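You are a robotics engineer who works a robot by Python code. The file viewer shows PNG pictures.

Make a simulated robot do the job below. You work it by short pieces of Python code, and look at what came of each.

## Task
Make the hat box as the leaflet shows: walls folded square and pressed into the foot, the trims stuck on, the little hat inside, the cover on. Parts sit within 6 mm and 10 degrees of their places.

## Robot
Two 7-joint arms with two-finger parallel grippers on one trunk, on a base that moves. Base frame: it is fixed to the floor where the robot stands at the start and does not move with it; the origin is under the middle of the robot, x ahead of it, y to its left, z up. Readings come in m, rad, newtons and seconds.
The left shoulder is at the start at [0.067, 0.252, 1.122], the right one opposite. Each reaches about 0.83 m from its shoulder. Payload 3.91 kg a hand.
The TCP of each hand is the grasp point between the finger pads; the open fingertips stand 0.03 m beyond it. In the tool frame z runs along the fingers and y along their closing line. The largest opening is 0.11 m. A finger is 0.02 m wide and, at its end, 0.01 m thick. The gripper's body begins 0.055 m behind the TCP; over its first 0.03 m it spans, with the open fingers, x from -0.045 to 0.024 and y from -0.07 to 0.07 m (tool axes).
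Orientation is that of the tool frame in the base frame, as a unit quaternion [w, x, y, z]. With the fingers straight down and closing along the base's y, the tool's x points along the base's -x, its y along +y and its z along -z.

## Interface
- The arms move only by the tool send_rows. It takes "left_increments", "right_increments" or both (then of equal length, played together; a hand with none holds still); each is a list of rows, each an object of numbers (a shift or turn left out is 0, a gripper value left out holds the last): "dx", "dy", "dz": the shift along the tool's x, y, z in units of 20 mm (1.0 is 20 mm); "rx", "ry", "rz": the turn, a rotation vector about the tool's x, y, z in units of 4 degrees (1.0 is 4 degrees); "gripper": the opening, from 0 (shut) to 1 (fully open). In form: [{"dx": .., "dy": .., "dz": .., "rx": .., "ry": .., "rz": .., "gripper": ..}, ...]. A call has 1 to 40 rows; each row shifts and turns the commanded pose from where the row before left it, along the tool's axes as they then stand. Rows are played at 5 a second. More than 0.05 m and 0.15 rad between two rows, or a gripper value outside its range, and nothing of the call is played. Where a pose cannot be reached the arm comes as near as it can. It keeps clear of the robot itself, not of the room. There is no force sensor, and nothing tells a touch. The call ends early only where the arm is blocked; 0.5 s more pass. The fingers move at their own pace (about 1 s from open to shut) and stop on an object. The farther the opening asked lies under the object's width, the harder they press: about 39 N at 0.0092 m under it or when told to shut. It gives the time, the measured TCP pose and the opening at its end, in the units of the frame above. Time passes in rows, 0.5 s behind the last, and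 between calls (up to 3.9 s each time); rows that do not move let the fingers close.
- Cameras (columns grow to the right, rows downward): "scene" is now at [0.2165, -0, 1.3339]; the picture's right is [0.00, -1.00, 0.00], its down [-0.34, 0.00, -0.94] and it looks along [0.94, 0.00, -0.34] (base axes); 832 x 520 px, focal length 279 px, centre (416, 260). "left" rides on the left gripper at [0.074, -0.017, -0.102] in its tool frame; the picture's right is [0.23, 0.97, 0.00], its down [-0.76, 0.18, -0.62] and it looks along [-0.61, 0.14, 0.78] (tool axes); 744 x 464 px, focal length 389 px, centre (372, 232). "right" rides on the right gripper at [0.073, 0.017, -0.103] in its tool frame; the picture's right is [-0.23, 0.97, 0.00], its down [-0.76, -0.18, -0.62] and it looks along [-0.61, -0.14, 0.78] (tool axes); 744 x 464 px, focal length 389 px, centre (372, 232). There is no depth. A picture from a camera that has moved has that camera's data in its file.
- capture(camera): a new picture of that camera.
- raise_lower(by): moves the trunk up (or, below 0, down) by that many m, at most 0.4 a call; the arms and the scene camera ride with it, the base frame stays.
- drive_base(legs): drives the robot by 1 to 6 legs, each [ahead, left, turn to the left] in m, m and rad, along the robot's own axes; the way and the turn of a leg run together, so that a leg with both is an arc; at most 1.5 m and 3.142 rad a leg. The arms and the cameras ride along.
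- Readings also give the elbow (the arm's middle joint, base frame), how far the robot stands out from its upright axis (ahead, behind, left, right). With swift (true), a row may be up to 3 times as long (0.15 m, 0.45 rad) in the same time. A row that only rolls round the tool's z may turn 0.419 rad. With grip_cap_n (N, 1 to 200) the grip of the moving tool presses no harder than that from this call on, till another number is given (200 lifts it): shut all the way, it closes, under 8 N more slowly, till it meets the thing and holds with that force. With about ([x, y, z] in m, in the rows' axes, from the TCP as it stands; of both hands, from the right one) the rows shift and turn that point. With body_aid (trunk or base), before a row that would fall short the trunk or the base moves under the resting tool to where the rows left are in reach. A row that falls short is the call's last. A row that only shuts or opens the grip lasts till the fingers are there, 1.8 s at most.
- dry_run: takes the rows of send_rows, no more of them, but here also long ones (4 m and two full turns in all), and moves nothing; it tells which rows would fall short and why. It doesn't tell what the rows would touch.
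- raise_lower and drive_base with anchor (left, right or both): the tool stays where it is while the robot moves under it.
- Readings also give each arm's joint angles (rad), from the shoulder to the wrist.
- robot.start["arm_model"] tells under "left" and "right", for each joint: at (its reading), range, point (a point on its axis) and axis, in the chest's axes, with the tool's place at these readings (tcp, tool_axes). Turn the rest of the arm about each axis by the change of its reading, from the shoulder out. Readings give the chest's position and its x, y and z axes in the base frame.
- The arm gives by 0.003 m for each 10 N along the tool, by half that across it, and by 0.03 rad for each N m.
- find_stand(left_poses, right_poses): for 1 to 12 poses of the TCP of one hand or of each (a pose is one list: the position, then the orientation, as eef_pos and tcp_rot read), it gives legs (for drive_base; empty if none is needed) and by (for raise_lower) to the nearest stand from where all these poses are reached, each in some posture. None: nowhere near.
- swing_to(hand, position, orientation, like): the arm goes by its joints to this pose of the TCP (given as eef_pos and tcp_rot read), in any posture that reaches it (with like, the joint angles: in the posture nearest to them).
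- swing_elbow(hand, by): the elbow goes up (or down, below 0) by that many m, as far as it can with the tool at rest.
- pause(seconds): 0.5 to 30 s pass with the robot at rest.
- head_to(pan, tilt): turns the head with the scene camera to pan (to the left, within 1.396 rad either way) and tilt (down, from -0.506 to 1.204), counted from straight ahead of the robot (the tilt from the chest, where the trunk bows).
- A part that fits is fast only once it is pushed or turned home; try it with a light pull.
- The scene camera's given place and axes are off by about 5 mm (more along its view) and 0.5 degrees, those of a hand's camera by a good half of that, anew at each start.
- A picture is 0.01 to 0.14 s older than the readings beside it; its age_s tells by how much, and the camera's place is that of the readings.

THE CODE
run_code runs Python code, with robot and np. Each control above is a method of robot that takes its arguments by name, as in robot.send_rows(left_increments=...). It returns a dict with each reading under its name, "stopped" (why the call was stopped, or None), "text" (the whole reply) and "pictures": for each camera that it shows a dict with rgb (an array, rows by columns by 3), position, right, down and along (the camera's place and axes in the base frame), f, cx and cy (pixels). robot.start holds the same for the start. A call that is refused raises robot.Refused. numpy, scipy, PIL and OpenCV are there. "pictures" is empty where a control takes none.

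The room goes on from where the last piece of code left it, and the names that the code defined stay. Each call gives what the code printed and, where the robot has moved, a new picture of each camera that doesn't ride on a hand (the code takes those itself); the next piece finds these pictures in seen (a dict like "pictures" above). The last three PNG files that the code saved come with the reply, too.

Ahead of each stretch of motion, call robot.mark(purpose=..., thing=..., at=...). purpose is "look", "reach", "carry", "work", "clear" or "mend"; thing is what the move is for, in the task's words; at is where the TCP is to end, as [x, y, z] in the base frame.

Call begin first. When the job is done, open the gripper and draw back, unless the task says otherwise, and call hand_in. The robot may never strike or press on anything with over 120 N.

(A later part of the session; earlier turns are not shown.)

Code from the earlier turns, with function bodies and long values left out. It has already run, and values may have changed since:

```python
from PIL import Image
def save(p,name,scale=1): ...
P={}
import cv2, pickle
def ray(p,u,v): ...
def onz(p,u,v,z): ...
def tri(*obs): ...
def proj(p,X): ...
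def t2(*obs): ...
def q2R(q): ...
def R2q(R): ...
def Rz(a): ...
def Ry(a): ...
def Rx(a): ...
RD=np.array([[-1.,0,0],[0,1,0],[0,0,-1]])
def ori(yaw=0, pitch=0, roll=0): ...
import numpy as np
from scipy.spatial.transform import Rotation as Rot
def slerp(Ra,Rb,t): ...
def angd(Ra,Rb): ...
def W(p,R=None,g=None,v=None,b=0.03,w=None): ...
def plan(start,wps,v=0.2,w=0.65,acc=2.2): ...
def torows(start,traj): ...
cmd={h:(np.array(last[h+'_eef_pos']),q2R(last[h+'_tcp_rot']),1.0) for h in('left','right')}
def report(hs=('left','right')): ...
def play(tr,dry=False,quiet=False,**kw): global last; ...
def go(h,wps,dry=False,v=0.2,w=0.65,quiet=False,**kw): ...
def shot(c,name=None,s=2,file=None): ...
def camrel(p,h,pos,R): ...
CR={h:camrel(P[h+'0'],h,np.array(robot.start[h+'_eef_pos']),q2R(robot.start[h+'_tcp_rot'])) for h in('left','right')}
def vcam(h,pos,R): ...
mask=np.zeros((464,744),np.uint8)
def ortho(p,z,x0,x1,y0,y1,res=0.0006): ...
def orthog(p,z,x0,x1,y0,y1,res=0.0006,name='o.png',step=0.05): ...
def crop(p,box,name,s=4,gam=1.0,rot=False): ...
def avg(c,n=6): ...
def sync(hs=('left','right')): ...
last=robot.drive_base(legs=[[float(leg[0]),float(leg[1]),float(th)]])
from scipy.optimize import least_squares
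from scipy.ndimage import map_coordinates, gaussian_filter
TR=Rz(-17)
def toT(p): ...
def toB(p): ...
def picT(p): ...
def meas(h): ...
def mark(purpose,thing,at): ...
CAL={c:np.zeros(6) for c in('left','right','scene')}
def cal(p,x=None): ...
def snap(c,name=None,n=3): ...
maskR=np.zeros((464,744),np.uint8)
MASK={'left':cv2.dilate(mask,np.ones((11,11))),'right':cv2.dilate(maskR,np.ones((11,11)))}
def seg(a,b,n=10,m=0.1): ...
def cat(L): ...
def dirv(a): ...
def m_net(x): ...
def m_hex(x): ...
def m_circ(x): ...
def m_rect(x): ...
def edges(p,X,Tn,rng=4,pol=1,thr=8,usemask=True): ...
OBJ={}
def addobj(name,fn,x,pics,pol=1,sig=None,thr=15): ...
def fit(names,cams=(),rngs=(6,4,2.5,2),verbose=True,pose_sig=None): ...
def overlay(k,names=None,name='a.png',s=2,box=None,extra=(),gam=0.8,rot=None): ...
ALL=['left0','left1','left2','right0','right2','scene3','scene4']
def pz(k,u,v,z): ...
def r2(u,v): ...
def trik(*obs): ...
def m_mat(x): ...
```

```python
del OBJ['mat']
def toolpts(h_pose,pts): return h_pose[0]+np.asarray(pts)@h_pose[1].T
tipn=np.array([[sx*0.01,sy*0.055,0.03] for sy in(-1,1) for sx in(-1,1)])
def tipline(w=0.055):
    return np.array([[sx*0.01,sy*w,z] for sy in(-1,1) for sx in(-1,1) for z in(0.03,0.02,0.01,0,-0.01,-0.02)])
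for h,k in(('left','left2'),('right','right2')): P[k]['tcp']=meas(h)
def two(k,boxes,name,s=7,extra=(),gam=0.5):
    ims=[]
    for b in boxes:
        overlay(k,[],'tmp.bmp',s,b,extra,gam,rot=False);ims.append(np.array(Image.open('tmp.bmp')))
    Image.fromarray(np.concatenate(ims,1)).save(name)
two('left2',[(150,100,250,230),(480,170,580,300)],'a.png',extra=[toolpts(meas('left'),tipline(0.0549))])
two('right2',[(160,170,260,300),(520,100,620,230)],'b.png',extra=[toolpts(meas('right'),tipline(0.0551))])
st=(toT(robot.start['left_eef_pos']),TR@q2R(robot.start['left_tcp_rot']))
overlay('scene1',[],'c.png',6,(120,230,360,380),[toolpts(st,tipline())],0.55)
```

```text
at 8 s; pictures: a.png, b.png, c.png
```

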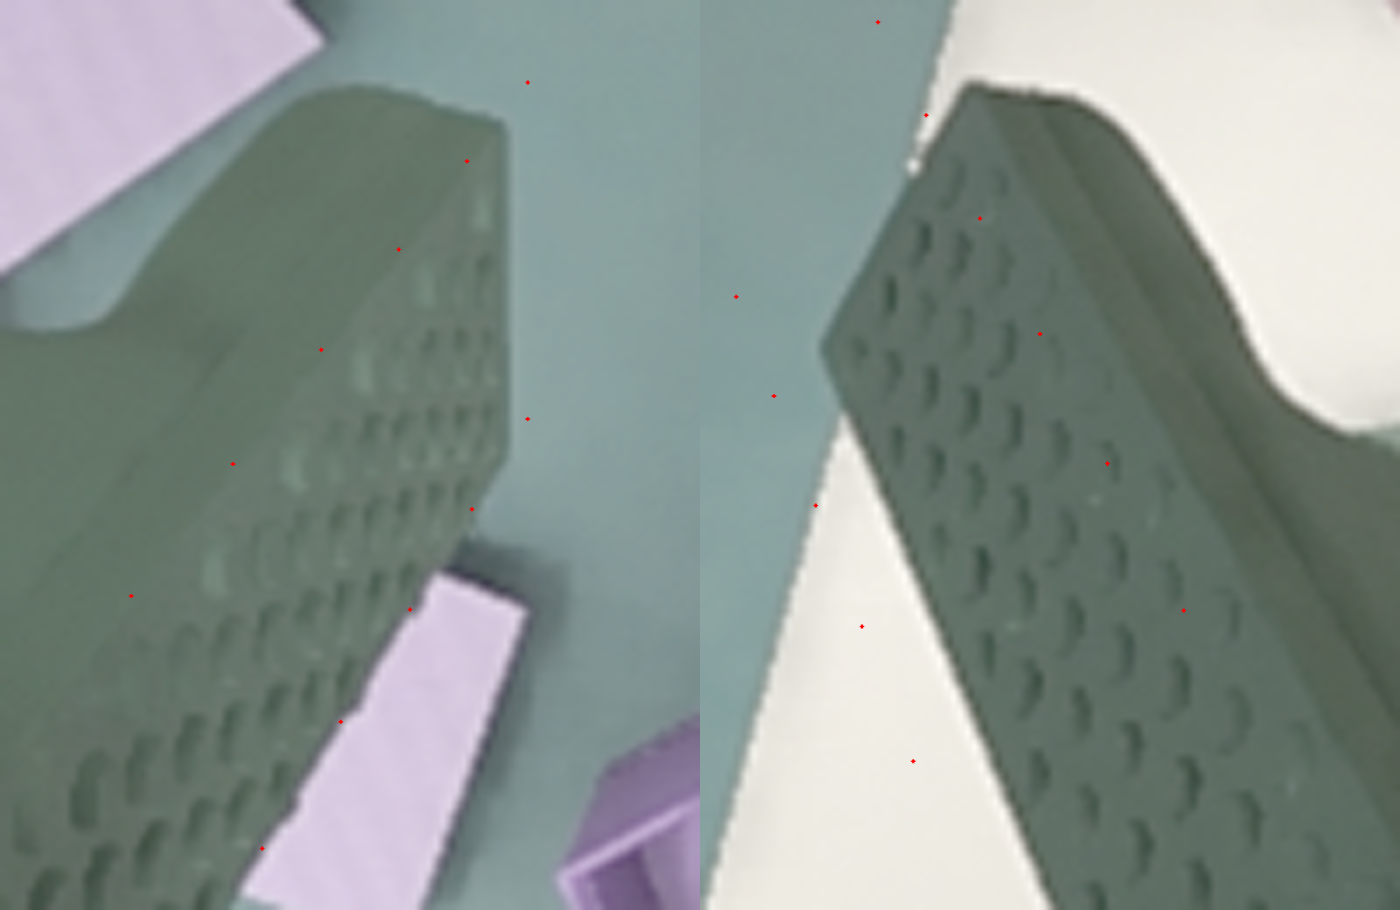

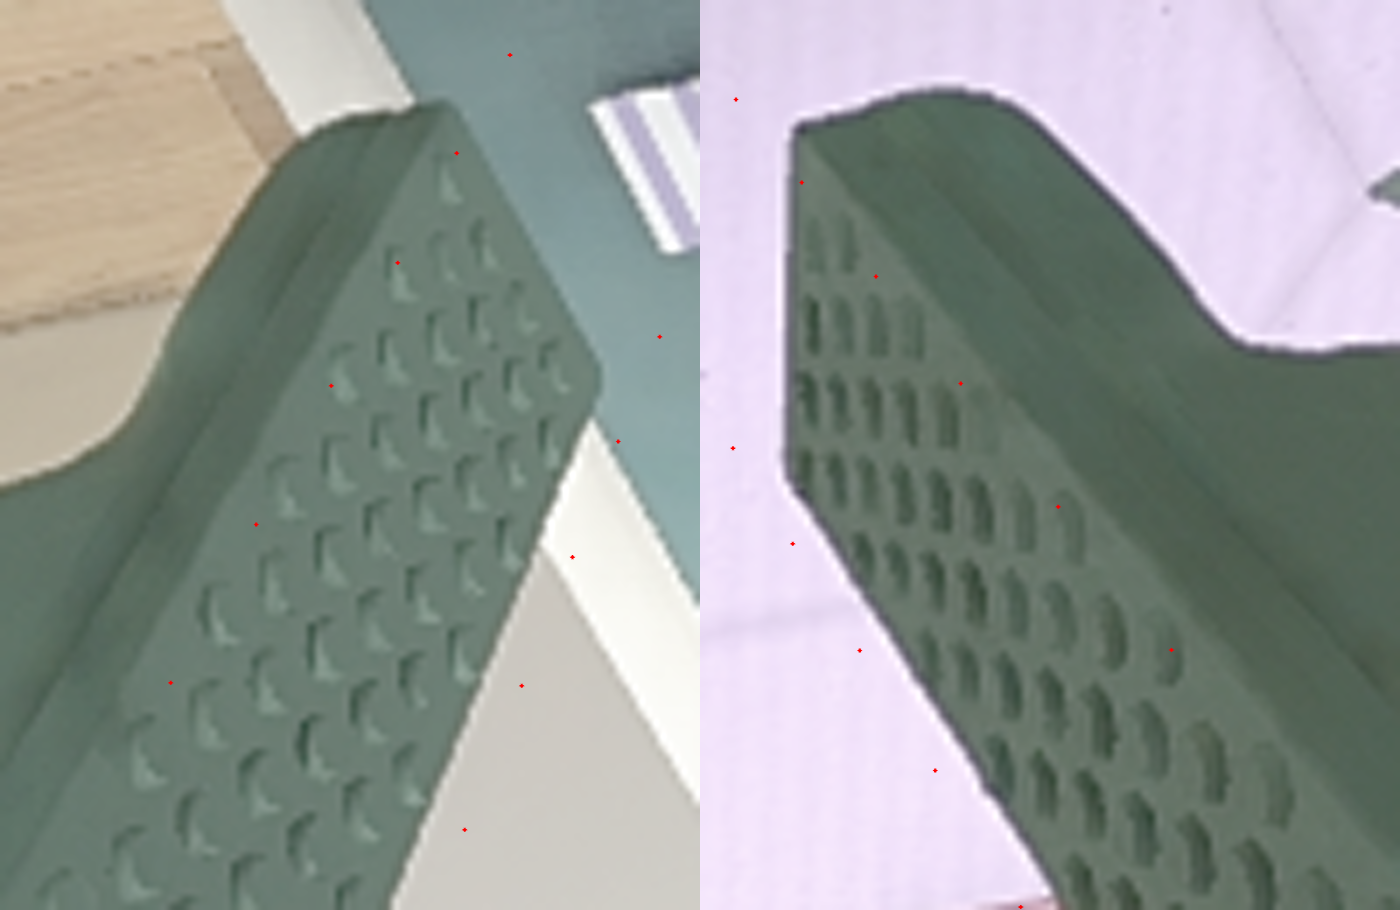

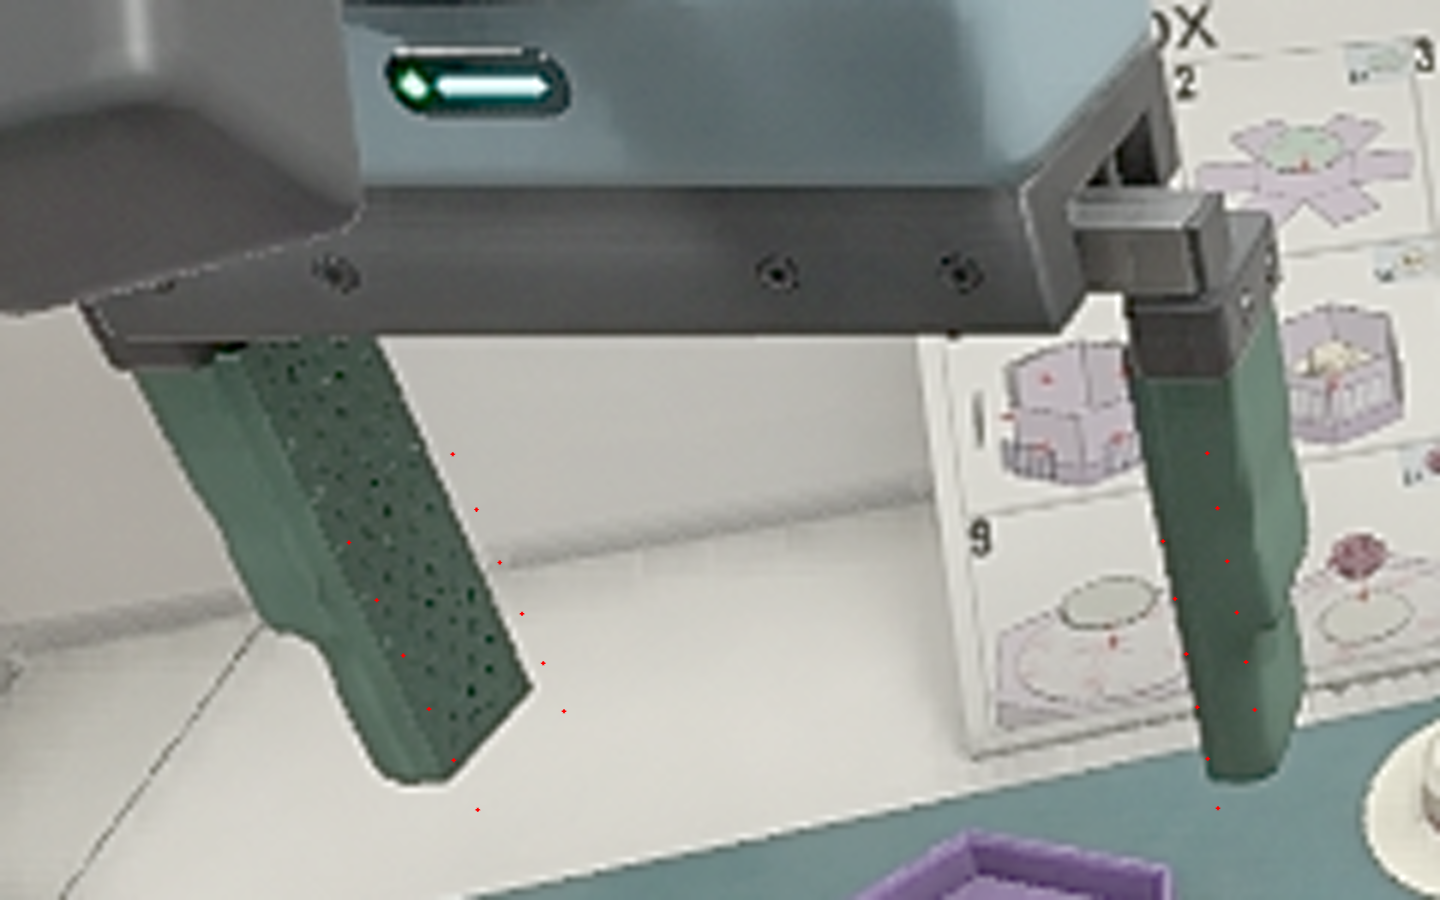

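```python
def bx(b,s,u,v): return np.array([b[0]+(u+0.5)/s-0.5,b[1]+(v+0.5)/s-0.5])
TIPS=[('left2',meas('left'),0.0549,[(1,-1,bx((150,100),7,507,121)),(-1,-1,bx((150,100),7,509,461)),(1,1,bx((480,170),7,268,80)),(-1,1,bx((480,170),7,118,348))]),
('right2',meas('right'),0.0551,[(1,-1,bx((160,170),7,450,99)),(-1,-1,bx((160,170),7,604,382)),(1,1,bx((520,100),7,94,126)),(-1,1,bx((520,100),7,85,477))]),
('scene1',st,0.0549,[(1,1,bx((120,230),6,450,782)),(-1,1,bx((120,230),6,534,688)),(1,-1,bx((120,230),6,1209,777))])]
FG=np.array([0.025,0.01,0.0,0.0])
def tipres(fg,d):
    R=[]
    for k,pose,w,L_ in TIPS:
        q=cal(P[k],d.get(P[k]['cam']))
        for sx,sy,uv in L_:
            R.append(proj(q,toolpts(pose,[sx*fg[1]+fg[3],sy*(w+fg[2]),fg[0]]))-uv)
    return np.concatenate(R)
def fit(names,cams=(),rngs=(6,4,2.5,2),verbose=True,nmax=14,pe=0):
    global FG
    for rng in rngs:
        obs=[]
        for nm in names:
            o=OBJ[nm];X,Tn=o['fn'](o['x'])
            for k in o['pics']:
                i,e,n=edges(P[k],X,Tn,rng,o['pol'],o['thr'])
                if 'sel' in o and len(i):
                    m=o['sel'](X[i],Tn[i],cal(P[k]),i);i,e,n=i[m],e[m],n[m]
                if len(i)>=4: obs.append((nm,k,i,e,n))
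        ks=sorted(set(o[1] for o in obs)) if pe else []
        x0=np.concatenate([OBJ[nm]['x'] for nm in names]+[CAL[c] for c in cams]+([FG] if cams else [])+[np.zeros(6) for k in ks])
        def unpack(x):
            d={};i=0
            for nm in names: l=len(OBJ[nm]['x']);d[nm]=x[i:i+l];i+=l
            for c in cams: d[c]=x[i:i+6];i+=6
            if cams:d['fg']=x[i:i+4];i+=4
            for k in ks:d['pe'+k]=x[i:i+6];i+=6
            return d
        def res(x,parts=False):
            d=unpack(x);Xs={nm:OBJ[nm]['fn'](d[nm])[0] for nm in names};Q={};R=[]
            for nm,k,i,e,n in obs:
                if k not in Q:Q[k]=cal(P[k],d.get(P[k]['cam'],CAL[P[k]['cam']])+d.get('pe'+k,0))
                R.append(((proj(Q[k],Xs[nm][i])-e)*n).sum(1))
            if parts:return R
            R=[np.sign(r)*np.sqrt(2*0.3**2*(np.sqrt(1+(r/0.3)**2)-1))/0.3*min(1,np.sqrt(nmax/len(r))) for r in R]
            for c in cams:
                s=1.0 if c=='scene' else 0.55
                R.append(d[c]/np.array([.004,.004,.007,.007,.007,.007])/s)
            if cams: R+=[tipres(d['fg'],d)/0.4,d['fg'][2:]/0.0005]
            for k in ks:R.append(d['pe'+k]/np.array([.0003]*3+[.001]*3)/pe)
            for nm in names:
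                o=OBJ[nm]
                if o['sig'] is not None:
                    o.setdefault('x0',o['x'].copy());R.append((d[nm]-o['x0'])/np.array(o['sig']))
                else: R.append((d[nm]-o['x'])*1e-1)
            return np.concatenate(R)
        sol=least_squares(res,x0,x_scale='jac',max_nfev=15)
        d=unpack(sol.x)
        for nm in names:OBJ[nm]['x']=d[nm].copy()
        for c in cams:CAL[c]=d[c].copy()
        if cams:FG=d['fg'].copy()
    if verbose:
        R=res(sol.x,True)
        for nm in names: print(nm,OBJ[nm]['x'],' '.join('%s:%d/%.2f'%(o[1],len(r),np.median(np.abs(r))) for o,r in zip(obs,R) if o[0]==nm))
        for c in cams: print(c,'mm',CAL[c][:3]*1000,'deg',np.degrees(CAL[c][3:]))
        if cams:print('finger',FG,np.round(tipres(FG,{}),1))
        for k in ks:print(k,np.round(d['pe'+k]*1000,2))
fit(list(OBJ),cams=('left','right','scene'),rngs=(3,2),pe=1)
```

```text
net [ 0.5152 -0.1263  0.8228 -0.4008  0.1451  0.037 ] left0:127/0.07 left1:50/0.11 left2:57/0.10 right0:117/0.14 right2:145/0.07 scene3:157/0.05 scene4:102/0.05
cover [ 0.4351  0.1736  0.8289 -1.4864  0.0719] left0:37/0.06 left1:46/0.03 left2:46/0.03 scene3:22/0.05 scene4:21/0.07
green [ 0.6849 -0.3433  0.8236  0.0563] right2:56/0.09 scene3:57/0.08 scene4:60/0.08
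pink [ 0.6845 -0.4787  0.823   0.0604] left0:16/0.05 right2:52/0.07 scene3:59/0.09 scene4:59/0.10
p0 [ 0.5046 -0.3772  0.8237 -0.341   0.0346  0.0609] left0:40/0.05 right0:40/0.13 right2:40/0.06 scene3:40/0.06 scene4:38/0.14
p1 [ 0.4446 -0.3768  0.8237 -0.4057  0.0346  0.0609] left0:22/0.07 right0:40/0.12 right2:40/0.08 scene3:40/0.04
p2 [ 0.3844 -0.3763  0.8239 -0.3317  0.0346  0.0608] right0:40/0.13 right2:40/0.07 scene3:40/0.04
p3 [ 0.5044 -0.4779  0.8229 -0.2239  0.035   0.0612] right0:40/0.09 right2:40/0.07 scene3:40/0.07
p4 [ 0.4441 -0.4774  0.8231 -0.2938  0.0349  0.0612] right0:40/0.10 right2:40/0.08 scene3:40/0.08
p5 [ 0.3838 -0.4769  0.8234 -0.3706  0.0347  0.0611] right0:39/0.07 right2:40/0.06 scene3:23/0.06
hatbrim [ 0.6921 -0.0991  0.8142  0.0482] left0:49/0.04 scene3:49/0.07 scene4:49/0.05 right2:27/0.18
doily [ 0.5699 -0.3777  0.8243  0.0298] left0:60/0.32 right0:60/0.14 scene3:60/0.08 scene4:60/0.24 right2:60/0.27
left mm [-0.445   0.103  -1.8029] deg [-0.1393 -0.0482 -0.0381]
right mm [-0.5413  0.8908  4.8927] deg [-0.1233 -0.1949  0.1573]
scene mm [-0.1055  0.5292  6.9567] deg [-0.1588  0.1722  0.0582]
finger [0.0247 0.0096 0.0005 0.0001] [ 0.1 -0.1 -0.  -0.4 -0.2 -0.1 -0.1  0.4 -0.   0.3  0.1 -0.2 -0.1 -0.   0.1 -0.1 -0.4 -0.2  0.1 -0.5  0.   0.3]
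left0 [ 0.16  0.04 -0.09  0.37  1.07 -1.04]
left1 [-0.01  0.42 -0.06 -1.3  -0.   -1.22]
left2 [ 0.06 -0.2   0.05  0.48 -0.57  1.48]
right0 [-0.1  -0.02 -0.3   0.02  0.18 -0.51]
right2 [ 0.05 -0.02  0.28 -0.09 -0.55  0.91]
scene3 [ 0.12  0.13  0.1  -0.1   0.3  -0.21]
scene4 [ 0.04  0.1  -0.02 -0.56  0.24 -0.69]
at 8 s; pictures: none, as the robot has not moved
```

```python
FT=0.025
def dryok(h,wp,**kw):
    r=go(h,wp,dry=True,**kw);return 'every row is in reach' in r['text']
g=OBJ['green']['x'];pr=np.array([g[0]-0.027,g[1],g[2]+FT+0.045])
wp=[W(pr+[-0.02,0,0.04],RD,b=0.04),W(pr)]
if dryok('right',wp):
    mark('reach','the green disc',pr)
    go('right',wp,v=0.24)
    snap('right','right3');snap('scene','scene5')
    overlay('right3',name='a.png')
```

```text
13 rows; dry: every row is in reach
NOTE ["right joints allow a turn about the tool's z of: [5.236, -0.698]"]
right p [ 0.6587 -0.3445  0.8928] err mm [ 0.7 -1.3 -0.8] rot err deg [ 0.    0.   -0.09] grip 0.1102 
   q [1.96, 0.532, -1.548, 1.403, -1.648, 1.531, -2.271] elbow [0.5829, -0.4062, 1.0941]
t 11.2 stopped None chest [0.1628, -0.1216, 1.135] [0.8462, 0.258, -0.4662]
at 11 s; pictures: scene, a.png
```

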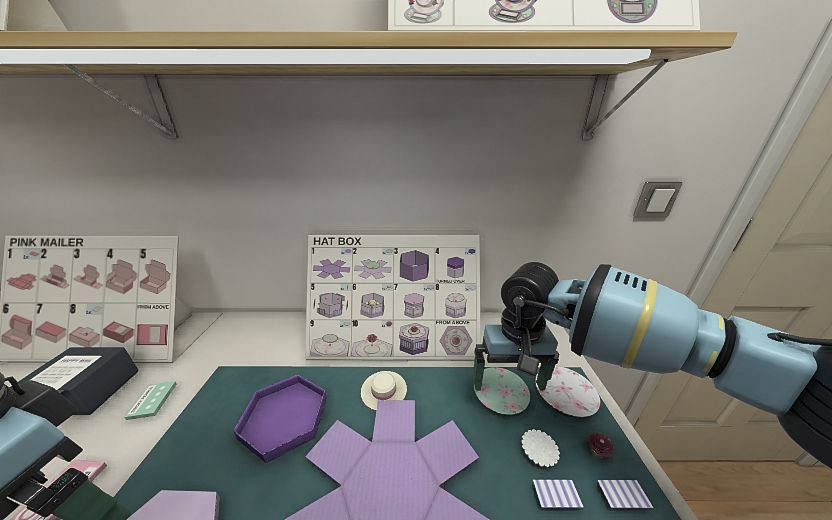

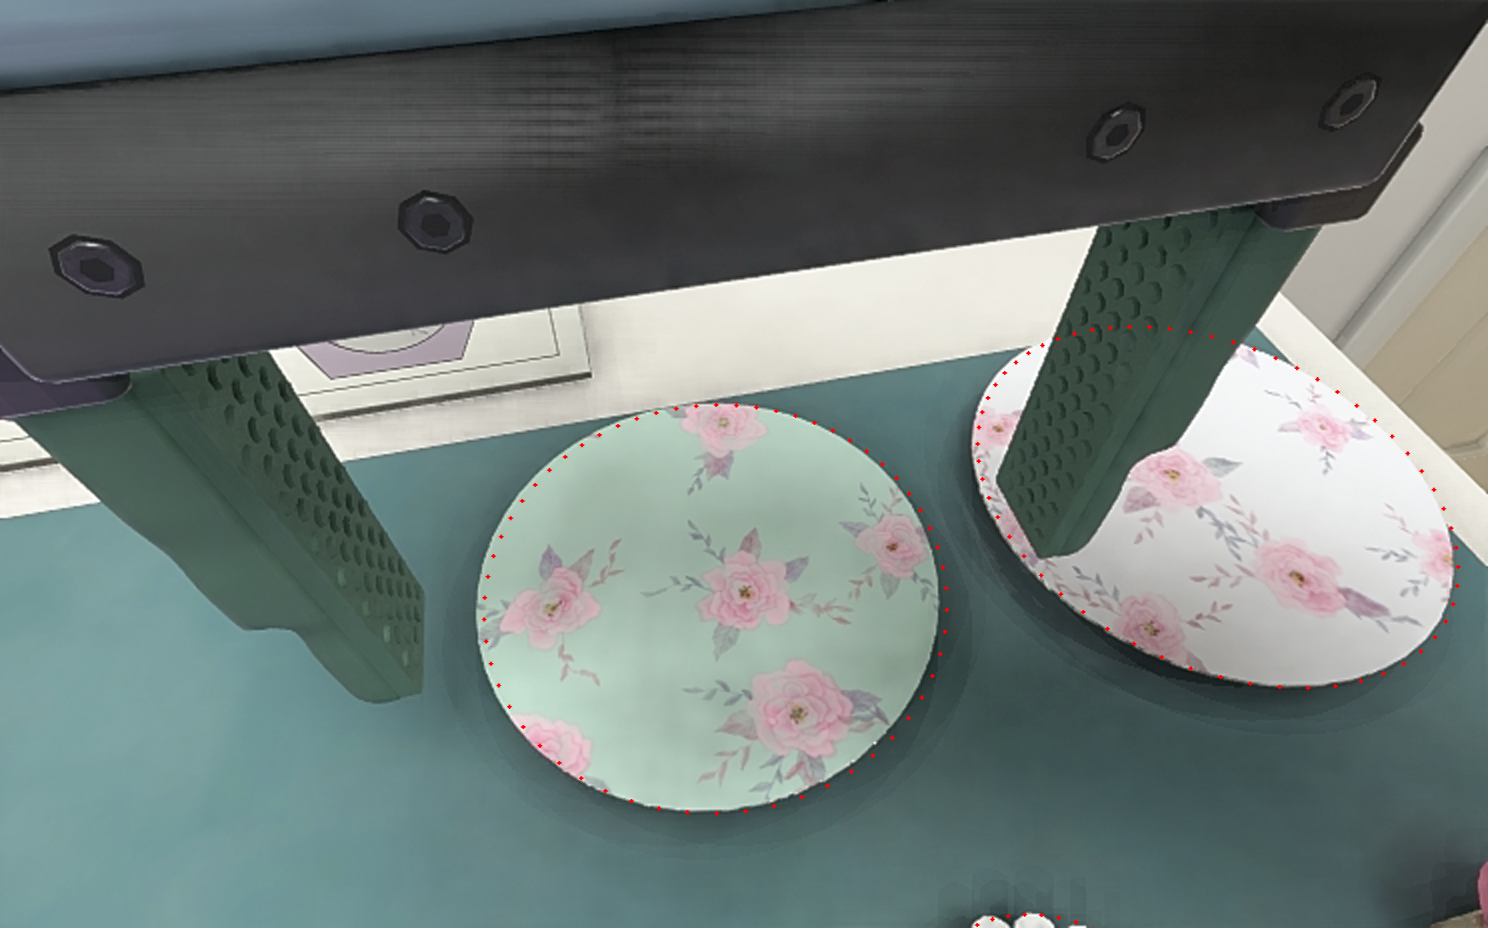

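```python
def tcp_from(p):
    c=CR[p['cam']];A=np.stack([c['right'],c['down'],c['along']],1);B=np.stack([p['right'],p['down'],p['along']],1)
    U,_,Vt=np.linalg.svd(B@A.T);R=U@Vt;return p['position']-R@c['t'],R
print(tcp_from(P['right3'])[0],meas('right')[0])
p=snap('right','right3b');print(tcp_from(p)[0])
print(np.abs(p['rgb'].astype(int)-P['right3']['rgb']).mean())
P['right3']=p
for nm in('green','pink'):OBJ[nm]['pics'].append('right3')
for nm in('net','pink','p0','p3','doily','hatbrim'):OBJ[nm]['pics'].append('scene5')
fit(['green','pink'],rngs=(6,4),verbose=False)
fit(list(OBJ),cams=('left','right','scene'),rngs=(4,3,2),pe=1)
```

```text
[ 0.6586 -0.3434  0.8914] [ 0.6587 -0.3445  0.8928]
[ 0.6586 -0.3434  0.8914]
4.544517055988135
net [ 0.5153 -0.1257  0.8236 -0.3383  0.1449  0.0369] left0:127/0.08 left1:50/0.12 left2:57/0.09 right0:117/0.11 right2:145/0.08 scene3:157/0.05 scene4:102/0.05 scene5:102/0.06
cover [ 0.4349  0.1738  0.8298 -1.4245  0.0718] left0:37/0.08 left1:46/0.03 left2:46/0.03 scene3:22/0.05 scene4:21/0.09
green [ 0.6853 -0.342   0.8241  0.0562] right2:56/0.14 scene3:57/0.10 scene4:60/0.08 right3:60/0.10
pink [ 0.6847 -0.4773  0.8238  0.0602] left0:17/0.07 right2:51/0.10 scene3:59/0.08 scene4:60/0.10 right3:40/0.13 scene5:53/0.11
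p0 [ 0.505  -0.3763  0.8244 -0.2594  0.0345  0.0608] left0:40/0.07 right0:40/0.12 right2:40/0.07 scene3:40/0.06 scene4:38/0.14 scene5:40/0.07
p1 [ 0.445  -0.376   0.8243 -0.392   0.0346  0.0608] left0:22/0.06 right0:40/0.13 right2:40/0.08 scene3:40/0.04
p2 [ 0.385  -0.3756  0.8243 -0.2716  0.0346  0.0607] right0:40/0.13 right2:40/0.06 scene3:40/0.04
p3 [ 0.5046 -0.4766  0.8239 -0.2246  0.0348  0.061 ] right0:40/0.09 right2:40/0.07 scene3:40/0.09 scene5:40/0.06
p4 [ 0.4447 -0.4765  0.8237 -0.2443  0.0349  0.0611] right0:40/0.11 right2:40/0.08 scene3:40/0.08
p5 [ 0.3844 -0.476   0.8239 -0.3183  0.0347  0.061 ] right0:40/0.06 right2:40/0.08 scene3:23/0.06
hatbrim [ 0.6918 -0.0982  0.8152  0.0482] left0:49/0.03 scene3:49/0.06 scene4:49/0.05 right2:27/0.16 scene5:49/0.05
doily [ 0.5702 -0.3767  0.825   0.0298] left0:60/0.32 right0:60/0.16 scene3:60/0.08 scene4:60/0.20 right2:60/0.28 scene5:60/0.21
left mm [-0.5004  0.1229 -2.0211] deg [-0.1638 -0.0085 -0.0755]
right mm [-0.8753  0.9115  4.8057] deg [-0.1452 -0.0875  0.148 ]
scene mm [-0.0274  0.3892  7.184 ] deg [-0.1517  0.1032  0.0393]
finger [0.0244 0.0096 0.0005 0.0002] [ 0.2 -0.1  0.  -0.5 -0.3  0.  -0.2  0.5 -0.1  0.2 -0.  -0.2  0.1  0.   0.1 -0.  -0.3 -0.3  0.2 -0.5 -0.   0.4]
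left0 [ 0.27  0.02 -0.11  0.29  1.52 -1.16]
left1 [-0.02  0.44 -0.12 -1.25 -0.08 -1.39]
left2 [ 0.13 -0.13 -0.04  0.42 -0.49  1.38]
right0 [-0.02  0.04 -0.2  -0.11  0.39 -0.66]
right2 [ 0.21  0.09  0.45 -0.33 -0.15  0.68]
right3 [-0.42 -0.16 -0.03  0.25 -0.72  0.02]
scene3 [ 0.08  0.13  0.03 -0.03  0.06  0.01]
scene4 [-0.05  0.09 -0.02 -0.38 -0.17 -0.46]
scene5 [ 0.06  0.03 -0.   -0.36  0.27 -0.47]
at 11 s; pictures: none, as the robot has not moved
```

```python
r=robot.capture(camera='right');print({k:v for k,v in r.items() if k!='pictures'})
for k,h in(('right2','right'),('left2','left')):print(tcp_from(P[k])[0],P[k]['tcp'][0])
print(tcp_from(P['left1'])[0],toT([0.35,0.33,1.02]))
print(tcp_from(P['leaf1'])[0],toT([0.66,0.06,1.05]))
p=snap('right');a,b=tcp_from(p);print(a,cmd['right'][0],np.degrees(Rot.from_matrix(b@RD.T).as_rotvec()))
p=snap('left');a,b=tcp_from(p);print(a,cmd['left'][0])
```

```text
{'stopped': None, 'text': 'taken', 'taken': ''}
[ 0.3366 -0.301   1.1564] [ 0.3364 -0.3001  1.1563]
[0.422  0.1651 1.0209] [0.4221 0.1647 1.0198]
[0.431  0.2127 1.0202] [0.4312 0.2133 1.02  ]
[ 0.6491 -0.1351  1.0504] [ 0.6487 -0.1356  1.05  ]
[ 0.6586 -0.3434  0.8914] [ 0.6579 -0.3433  0.8936] [0.005  0.0155 0.1602]
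[0.4219 0.1651 1.021 ] [0.4221 0.1647 1.0198]
at 11 s; pictures: none, as the robot has not moved
```

```python
last=robot.pause(seconds=0.5);report()
p=snap('right');a,b=tcp_from(p);print(a)
p=snap('left');a,b=tcp_from(p);print(a)
```

```text
left p [0.422  0.1648 1.0198] err mm [-0.1  0.1  0. ] rot err deg [-0.03 -0.11 -0.  ] grip 0.1098 
   q [2.337, 1.393, -1.55, 2.388, -1.377, 1.677, -2.391] elbow [0.0931, 0.4589, 1.1524]
right p [ 0.6585 -0.3442  0.8931] err mm [ 0.6 -0.9 -0.5] rot err deg [-0.02 -0.11 -0.09] grip 0.1102 
   q [1.96, 0.532, -1.548, 1.405, -1.649, 1.531, -2.269] elbow [0.5829, -0.4062, 1.0941]
t 11.7 stopped None chest [0.1628, -0.1216, 1.135] [0.8462, 0.258, -0.4662]
[ 0.6584 -0.3431  0.8917]
[0.4218 0.1652 1.0209]
at 12 s; pictures: scene
```

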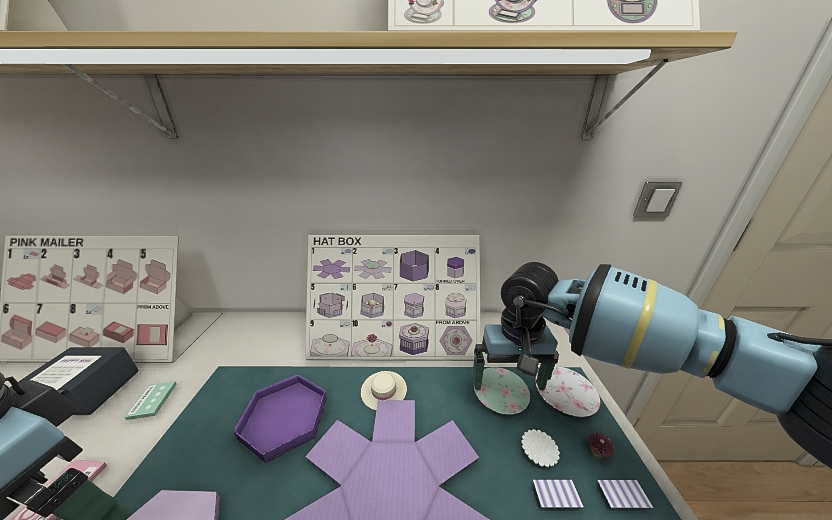

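```python
CT={}
for (k,pose,w_,_) in TIPS[:2]:
    q=cal(P[k]);h=P[k]['cam'];R=pose[1]
    CT[h]=dict(t=R.T@(q['position']-pose[0]),M=R.T@np.stack([q['right'],q['down'],q['along']],1))
    print(h,CT[h]['t'])
def tool_of(p):
    q=cal(p);c=CT[p['cam']];R=np.stack([q['right'],q['down'],q['along']],1)@c['M'].T
    return q['position']-R@c['t'],R
def rsnap(h,name,n=3):
    """hand picture, shifted so that its TCP is the commanded one"""
    p=snap(h,None,n);a,R=tool_of(p);p['shift']=cmd[h][0]-a;p['position']=p['position']+p['shift'];P[name]=p
    p['cmd']=cmd[h];p['mask']=fmask(p)
    return p
def fmask(p,dil=9):
    h=p['cam'];c=CT[h];q=dict(position=c['t'],right=c['M'][:,0],down=c['M'][:,1],along=c['M'][:,2],f=389.1,cx=371.5,cy=231.5)
    m=np.zeros((464,744),np.uint8);w=p['grip']/2
    for s in(-1,1):
        for (z0,z1,t0,t1) in((0.0246,-0.003,0.0095,0.0115),(-0.003,-0.055,0.016,0.017)):
            pts=np.array([[x,s*(w+y),z] for x in(-.0102,.0102) for z,t in((z0,t0),(z1,t1)) for y in(0,t)])
            cv2.fillConvexPoly(m,cv2.convexHull(proj(q,pts).round().astype(np.int32)),1)
    poly={'left':[(0,500),(60,470),(180,490),(320,540),(1330,690),(1488,900),(1488,928),(0,928)],'right':[(0,780),(120,700),(395,690),(1360,520),(1488,500),(1488,928),(0,928)]}[h]
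    cv2.fillPoly(m,[(np.array(poly)/2).astype(np.int32)],1)
    return cv2.dilate(m,np.ones((dil,dil)))
def relfit(nm,pics,sig,x=None,new=None,rngs=(8,5,3,2),**kw):
    o=dict(OBJ[nm]);o['x']=np.array(o['x'] if x is None else x,float).copy();o['x0']=o['x'].copy();o['sig']=sig;o['pics']=list(pics);o.update(kw)
    new=new or '_r';OBJ[new]=o;fit([new],rngs=rngs,nmax=100);x=OBJ[new]['x'].copy()
    return x
p=rsnap('right','r_g1');print(p['shift'])
gx=relfit('green',['r_g1'],[.01,.01,.01,1e-6],x=list(OBJ['green']['x'][:3])+[0.0561])
overlay('r_g1',['_r'],'a.png')
```

```text
left [ 0.0734 -0.0175 -0.1048]
right [ 0.0716  0.0151 -0.0995]
[-0.0002 -0.0011  0.002 ]
_r [ 0.685  -0.3427  0.8262  0.0561] r_g1:60/0.10
at 12 s; pictures: a.png
```

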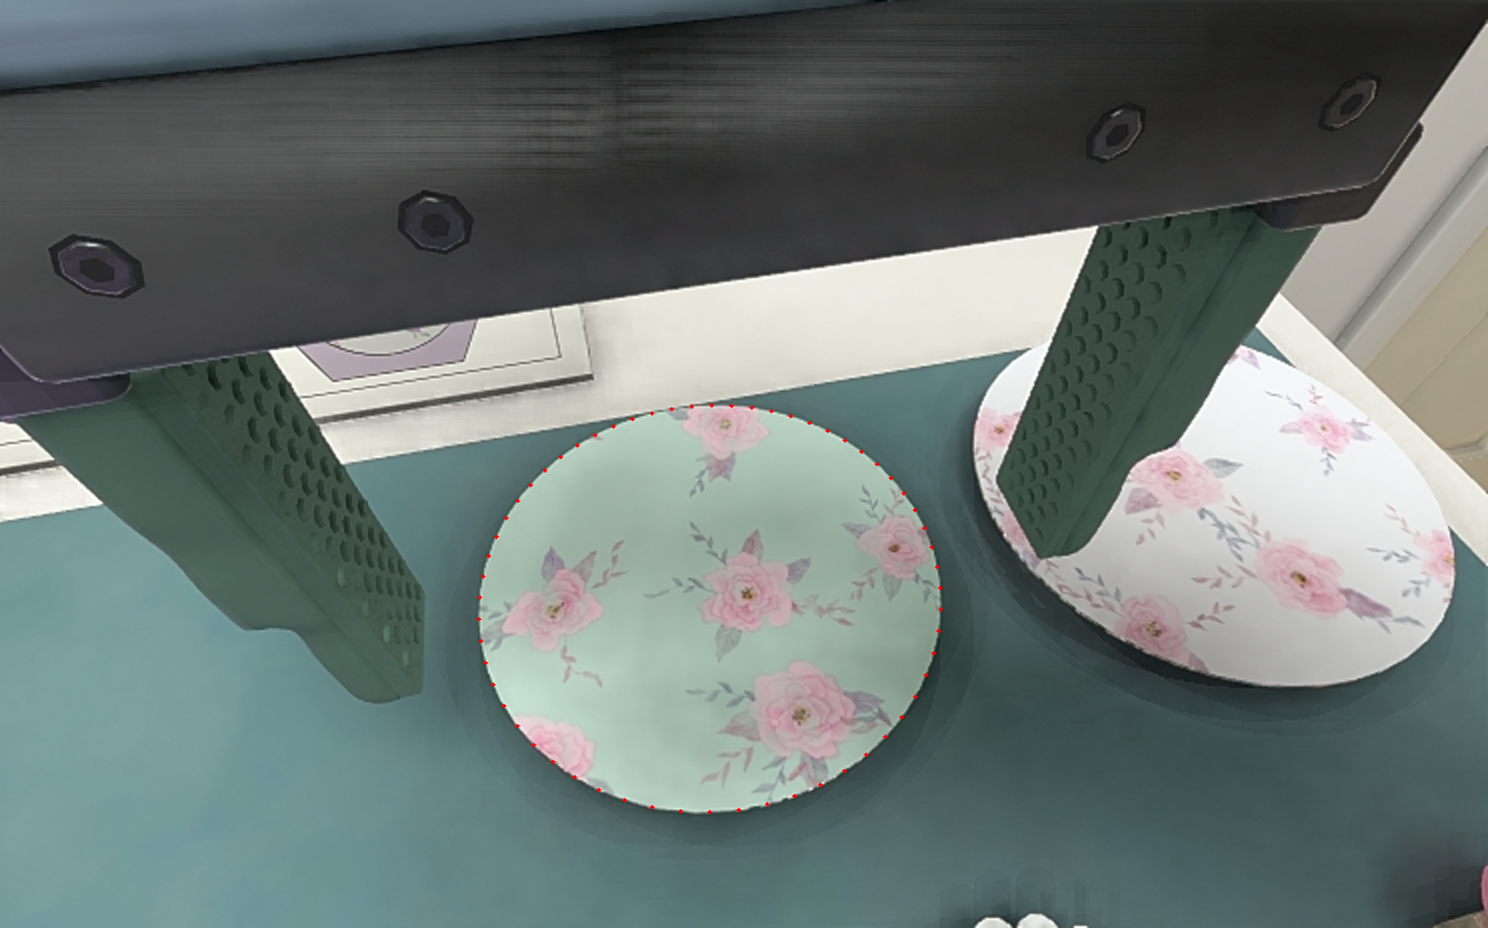

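```python
FT=0.0245
pg=np.array([gx[0]-0.027,gx[1],gx[2]-0.0045+FT])
mark('reach','the green disc',pg)
go('right',[W(pg,RD)],v=0.08)
p=rsnap('right','r_g2');print(p['shift'])
gx2=relfit('green',['r_g2'],[.01,.01,.01,1e-6],x=gx)
print('rel',gx2[:3]-cmd['right'][0])
overlay('r_g2',['_r'],'a.png')
```

```text
NOTE ["right joints allow a turn about the tool's z of: [5.236, -0.698]"]
right p [ 0.6571 -0.3423  0.8452] err mm [-0.9  0.4 -1. ] rot err deg [-0.02 -0.11 -0.09] grip 0.1102 
   q [1.888, 0.517, -1.574, 1.372, -1.698, 1.457, -2.279] elbow [0.5818, -0.4029, 1.0729]
t 13.2 stopped None chest [0.1628, -0.1216, 1.135] [0.8462, 0.258, -0.4662]
[-0.0024 -0.0009  0.0002]
_r [ 0.685  -0.3431  0.8252  0.0561] r_g2:43/0.16
rel [ 0.027  -0.0004 -0.021 ]
at 13 s; pictures: scene, a.png
```

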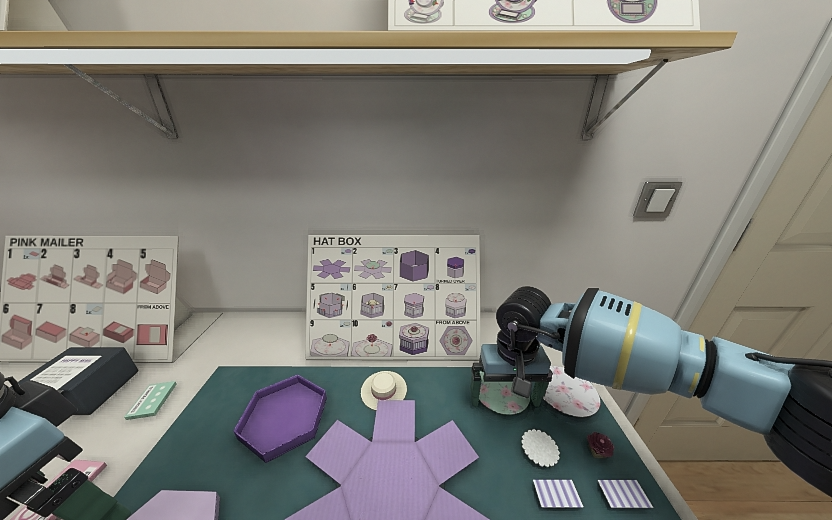

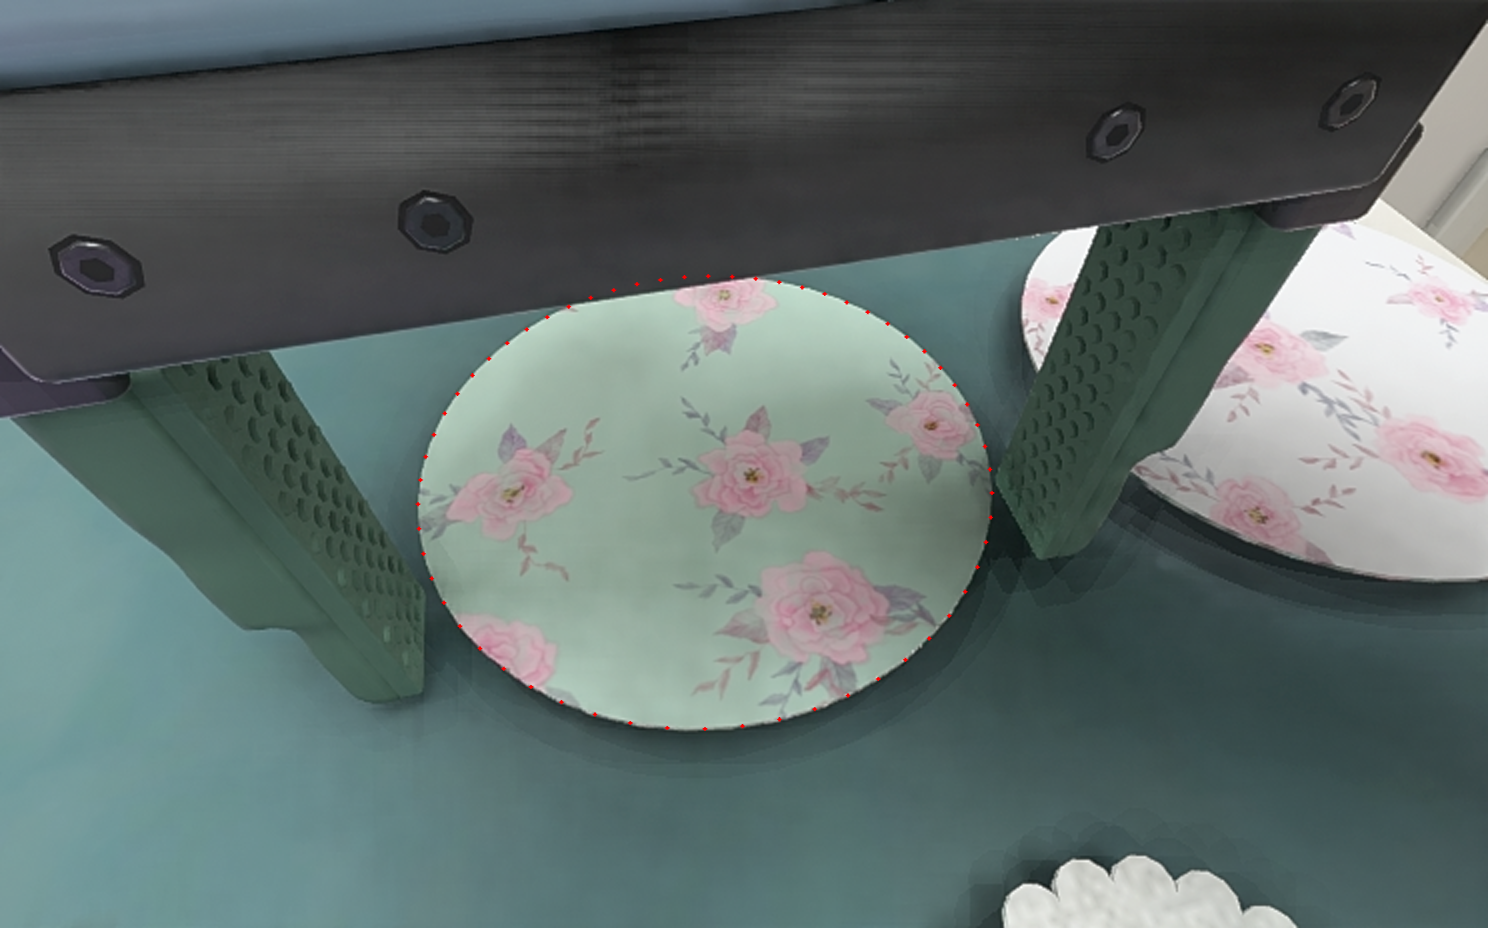

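```python
def grip(h,g,cap=None,hold=0):
    global last
    rows=[dict(gripper=float(g))]+[dict() for i in range(hold)]
    kw={} if cap is None else dict(grip_cap_n=cap)
    last=robot.send_rows(**{h+'_increments':rows},**kw);cmd[h]=(cmd[h][0],cmd[h][1],g)
    print(h,'grip',last[h+'_grip_width'],'t',last['t'],last['stopped'])
mark('reach','the green disc',pg)
grip('right',0.85,cap=8)
p=rsnap('right','r_g3')
gx3=relfit('green',['r_g3'],[.01,.01,.01,1e-6],x=gx2)
print('rel',gx3[:3]-cmd['right'][0])
overlay('r_g3',['_r'],'a.png')
```

```text
right grip 0.1058 t 14.0 None
_r [ 0.6849 -0.343   0.8257  0.0561] r_g3:38/0.14
rel [ 0.0269 -0.0003 -0.0205]
at 14 s; pictures: scene, a.png
```

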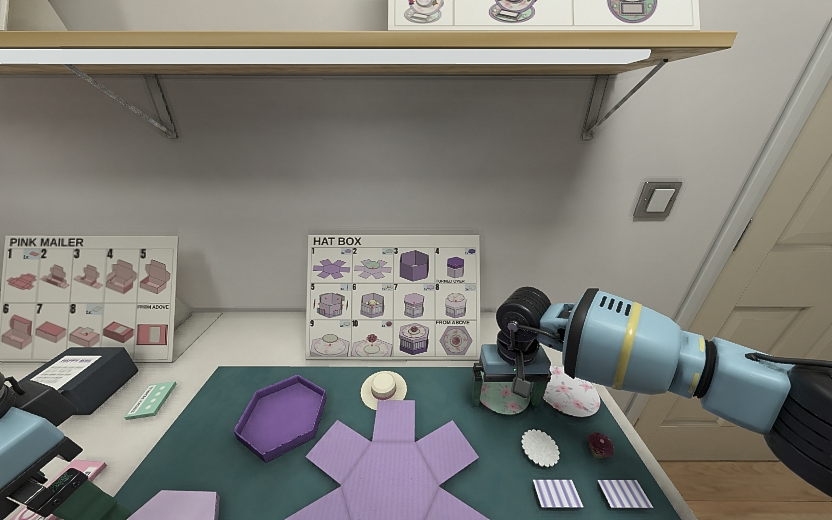

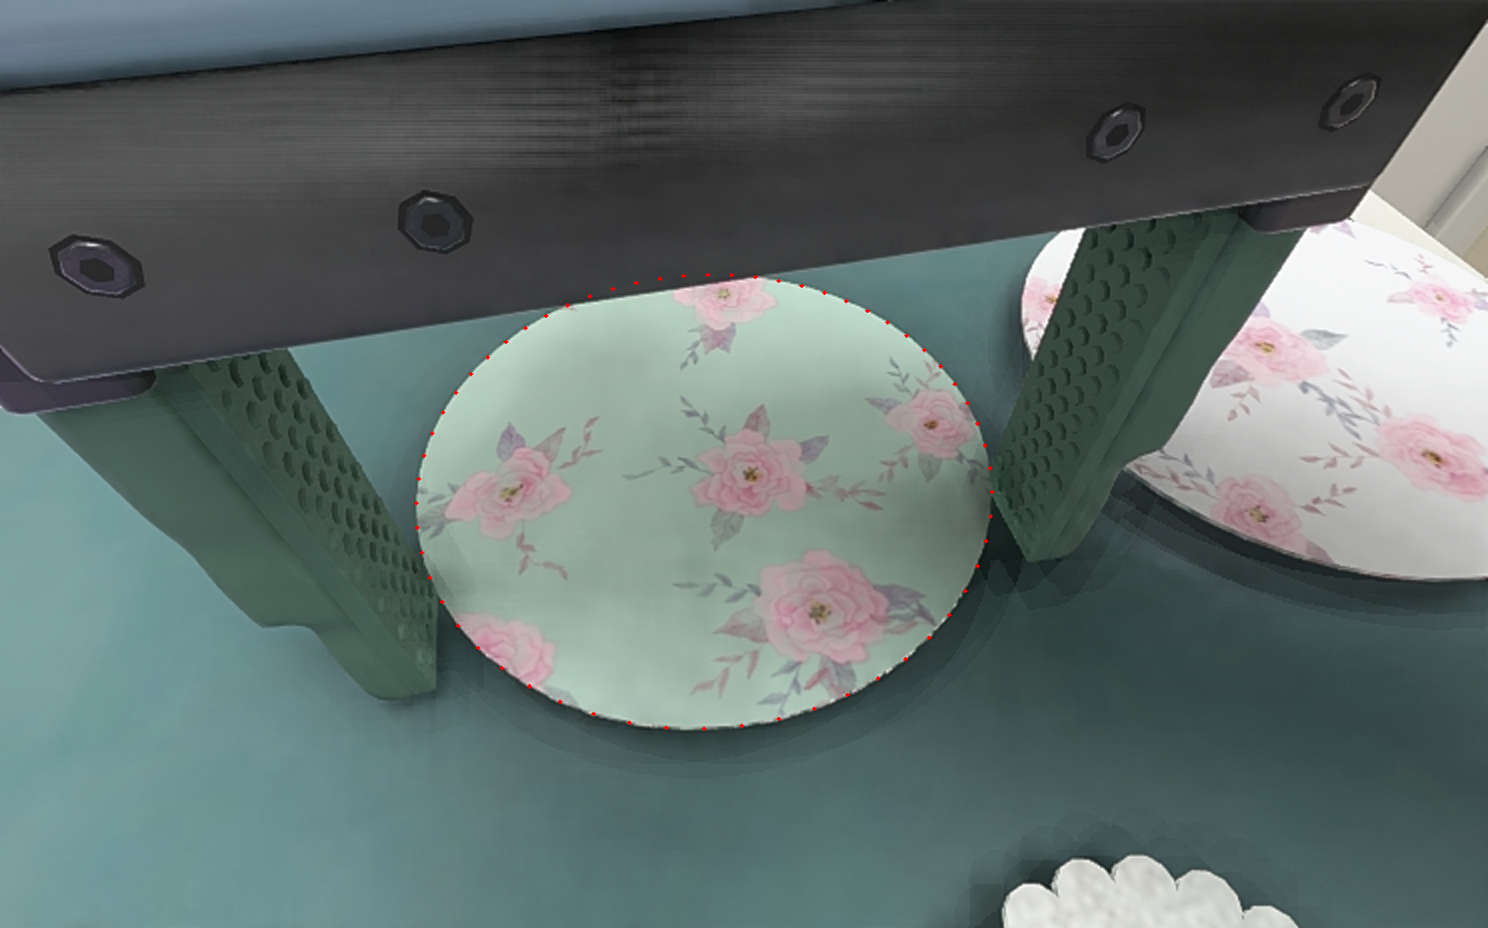

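```python
def m_circ3(x):
    A=np.arange(0,360,6.);R=Rx(x[4])@Ry(x[5]);return np.array([np.array(x[:3])+R@(x[3]*dirv(a)) for a in A]),np.array([R@dirv(a+90) for a in A])
relg=gx3[:3]-cmd['right'][0]
net=OBJ['net']['x'];pp=np.array([net[0]-relg[0],net[1]-relg[1],net[2]+FT+0.001])
mark('carry','the green disc',pp)
go('right',[W(pg+[-0.003,0.003,0.022])],v=0.08)
p=rsnap('right','r_g4')
x=relfit('green',['r_g4'],[.01,.01,.01,1e-6,10,10],x=list(cmd['right'][0]+relg)+[0.0561,0,0],fn=m_circ3)
print('rel',x[:3]-cmd['right'][0])
overlay('r_g4',['_r'],'a.png')
```

```text
NOTE ["right joints allow a turn about the tool's z of: [5.236, -0.698]"]
right p [ 0.6554 -0.3399  0.8665] err mm [ 0.3 -0.2 -1.7] rot err deg [-0.02 -0.11 -0.09] grip 0.1055 
   q [1.937, 0.527, -1.59, 1.407, -1.662, 1.477, -2.257] elbow [0.5795, -0.4083, 1.0878]
t 15.0 stopped None chest [0.1618, -0.1214, 1.1352] [0.8462, 0.258, -0.4663]
_r [ 0.6825 -0.34    0.8473  0.0561  0.0714 -0.32  ] r_g4:36/0.11
rel [ 0.0275 -0.0003 -0.0209]
at 15 s; pictures: scene, a.png
```

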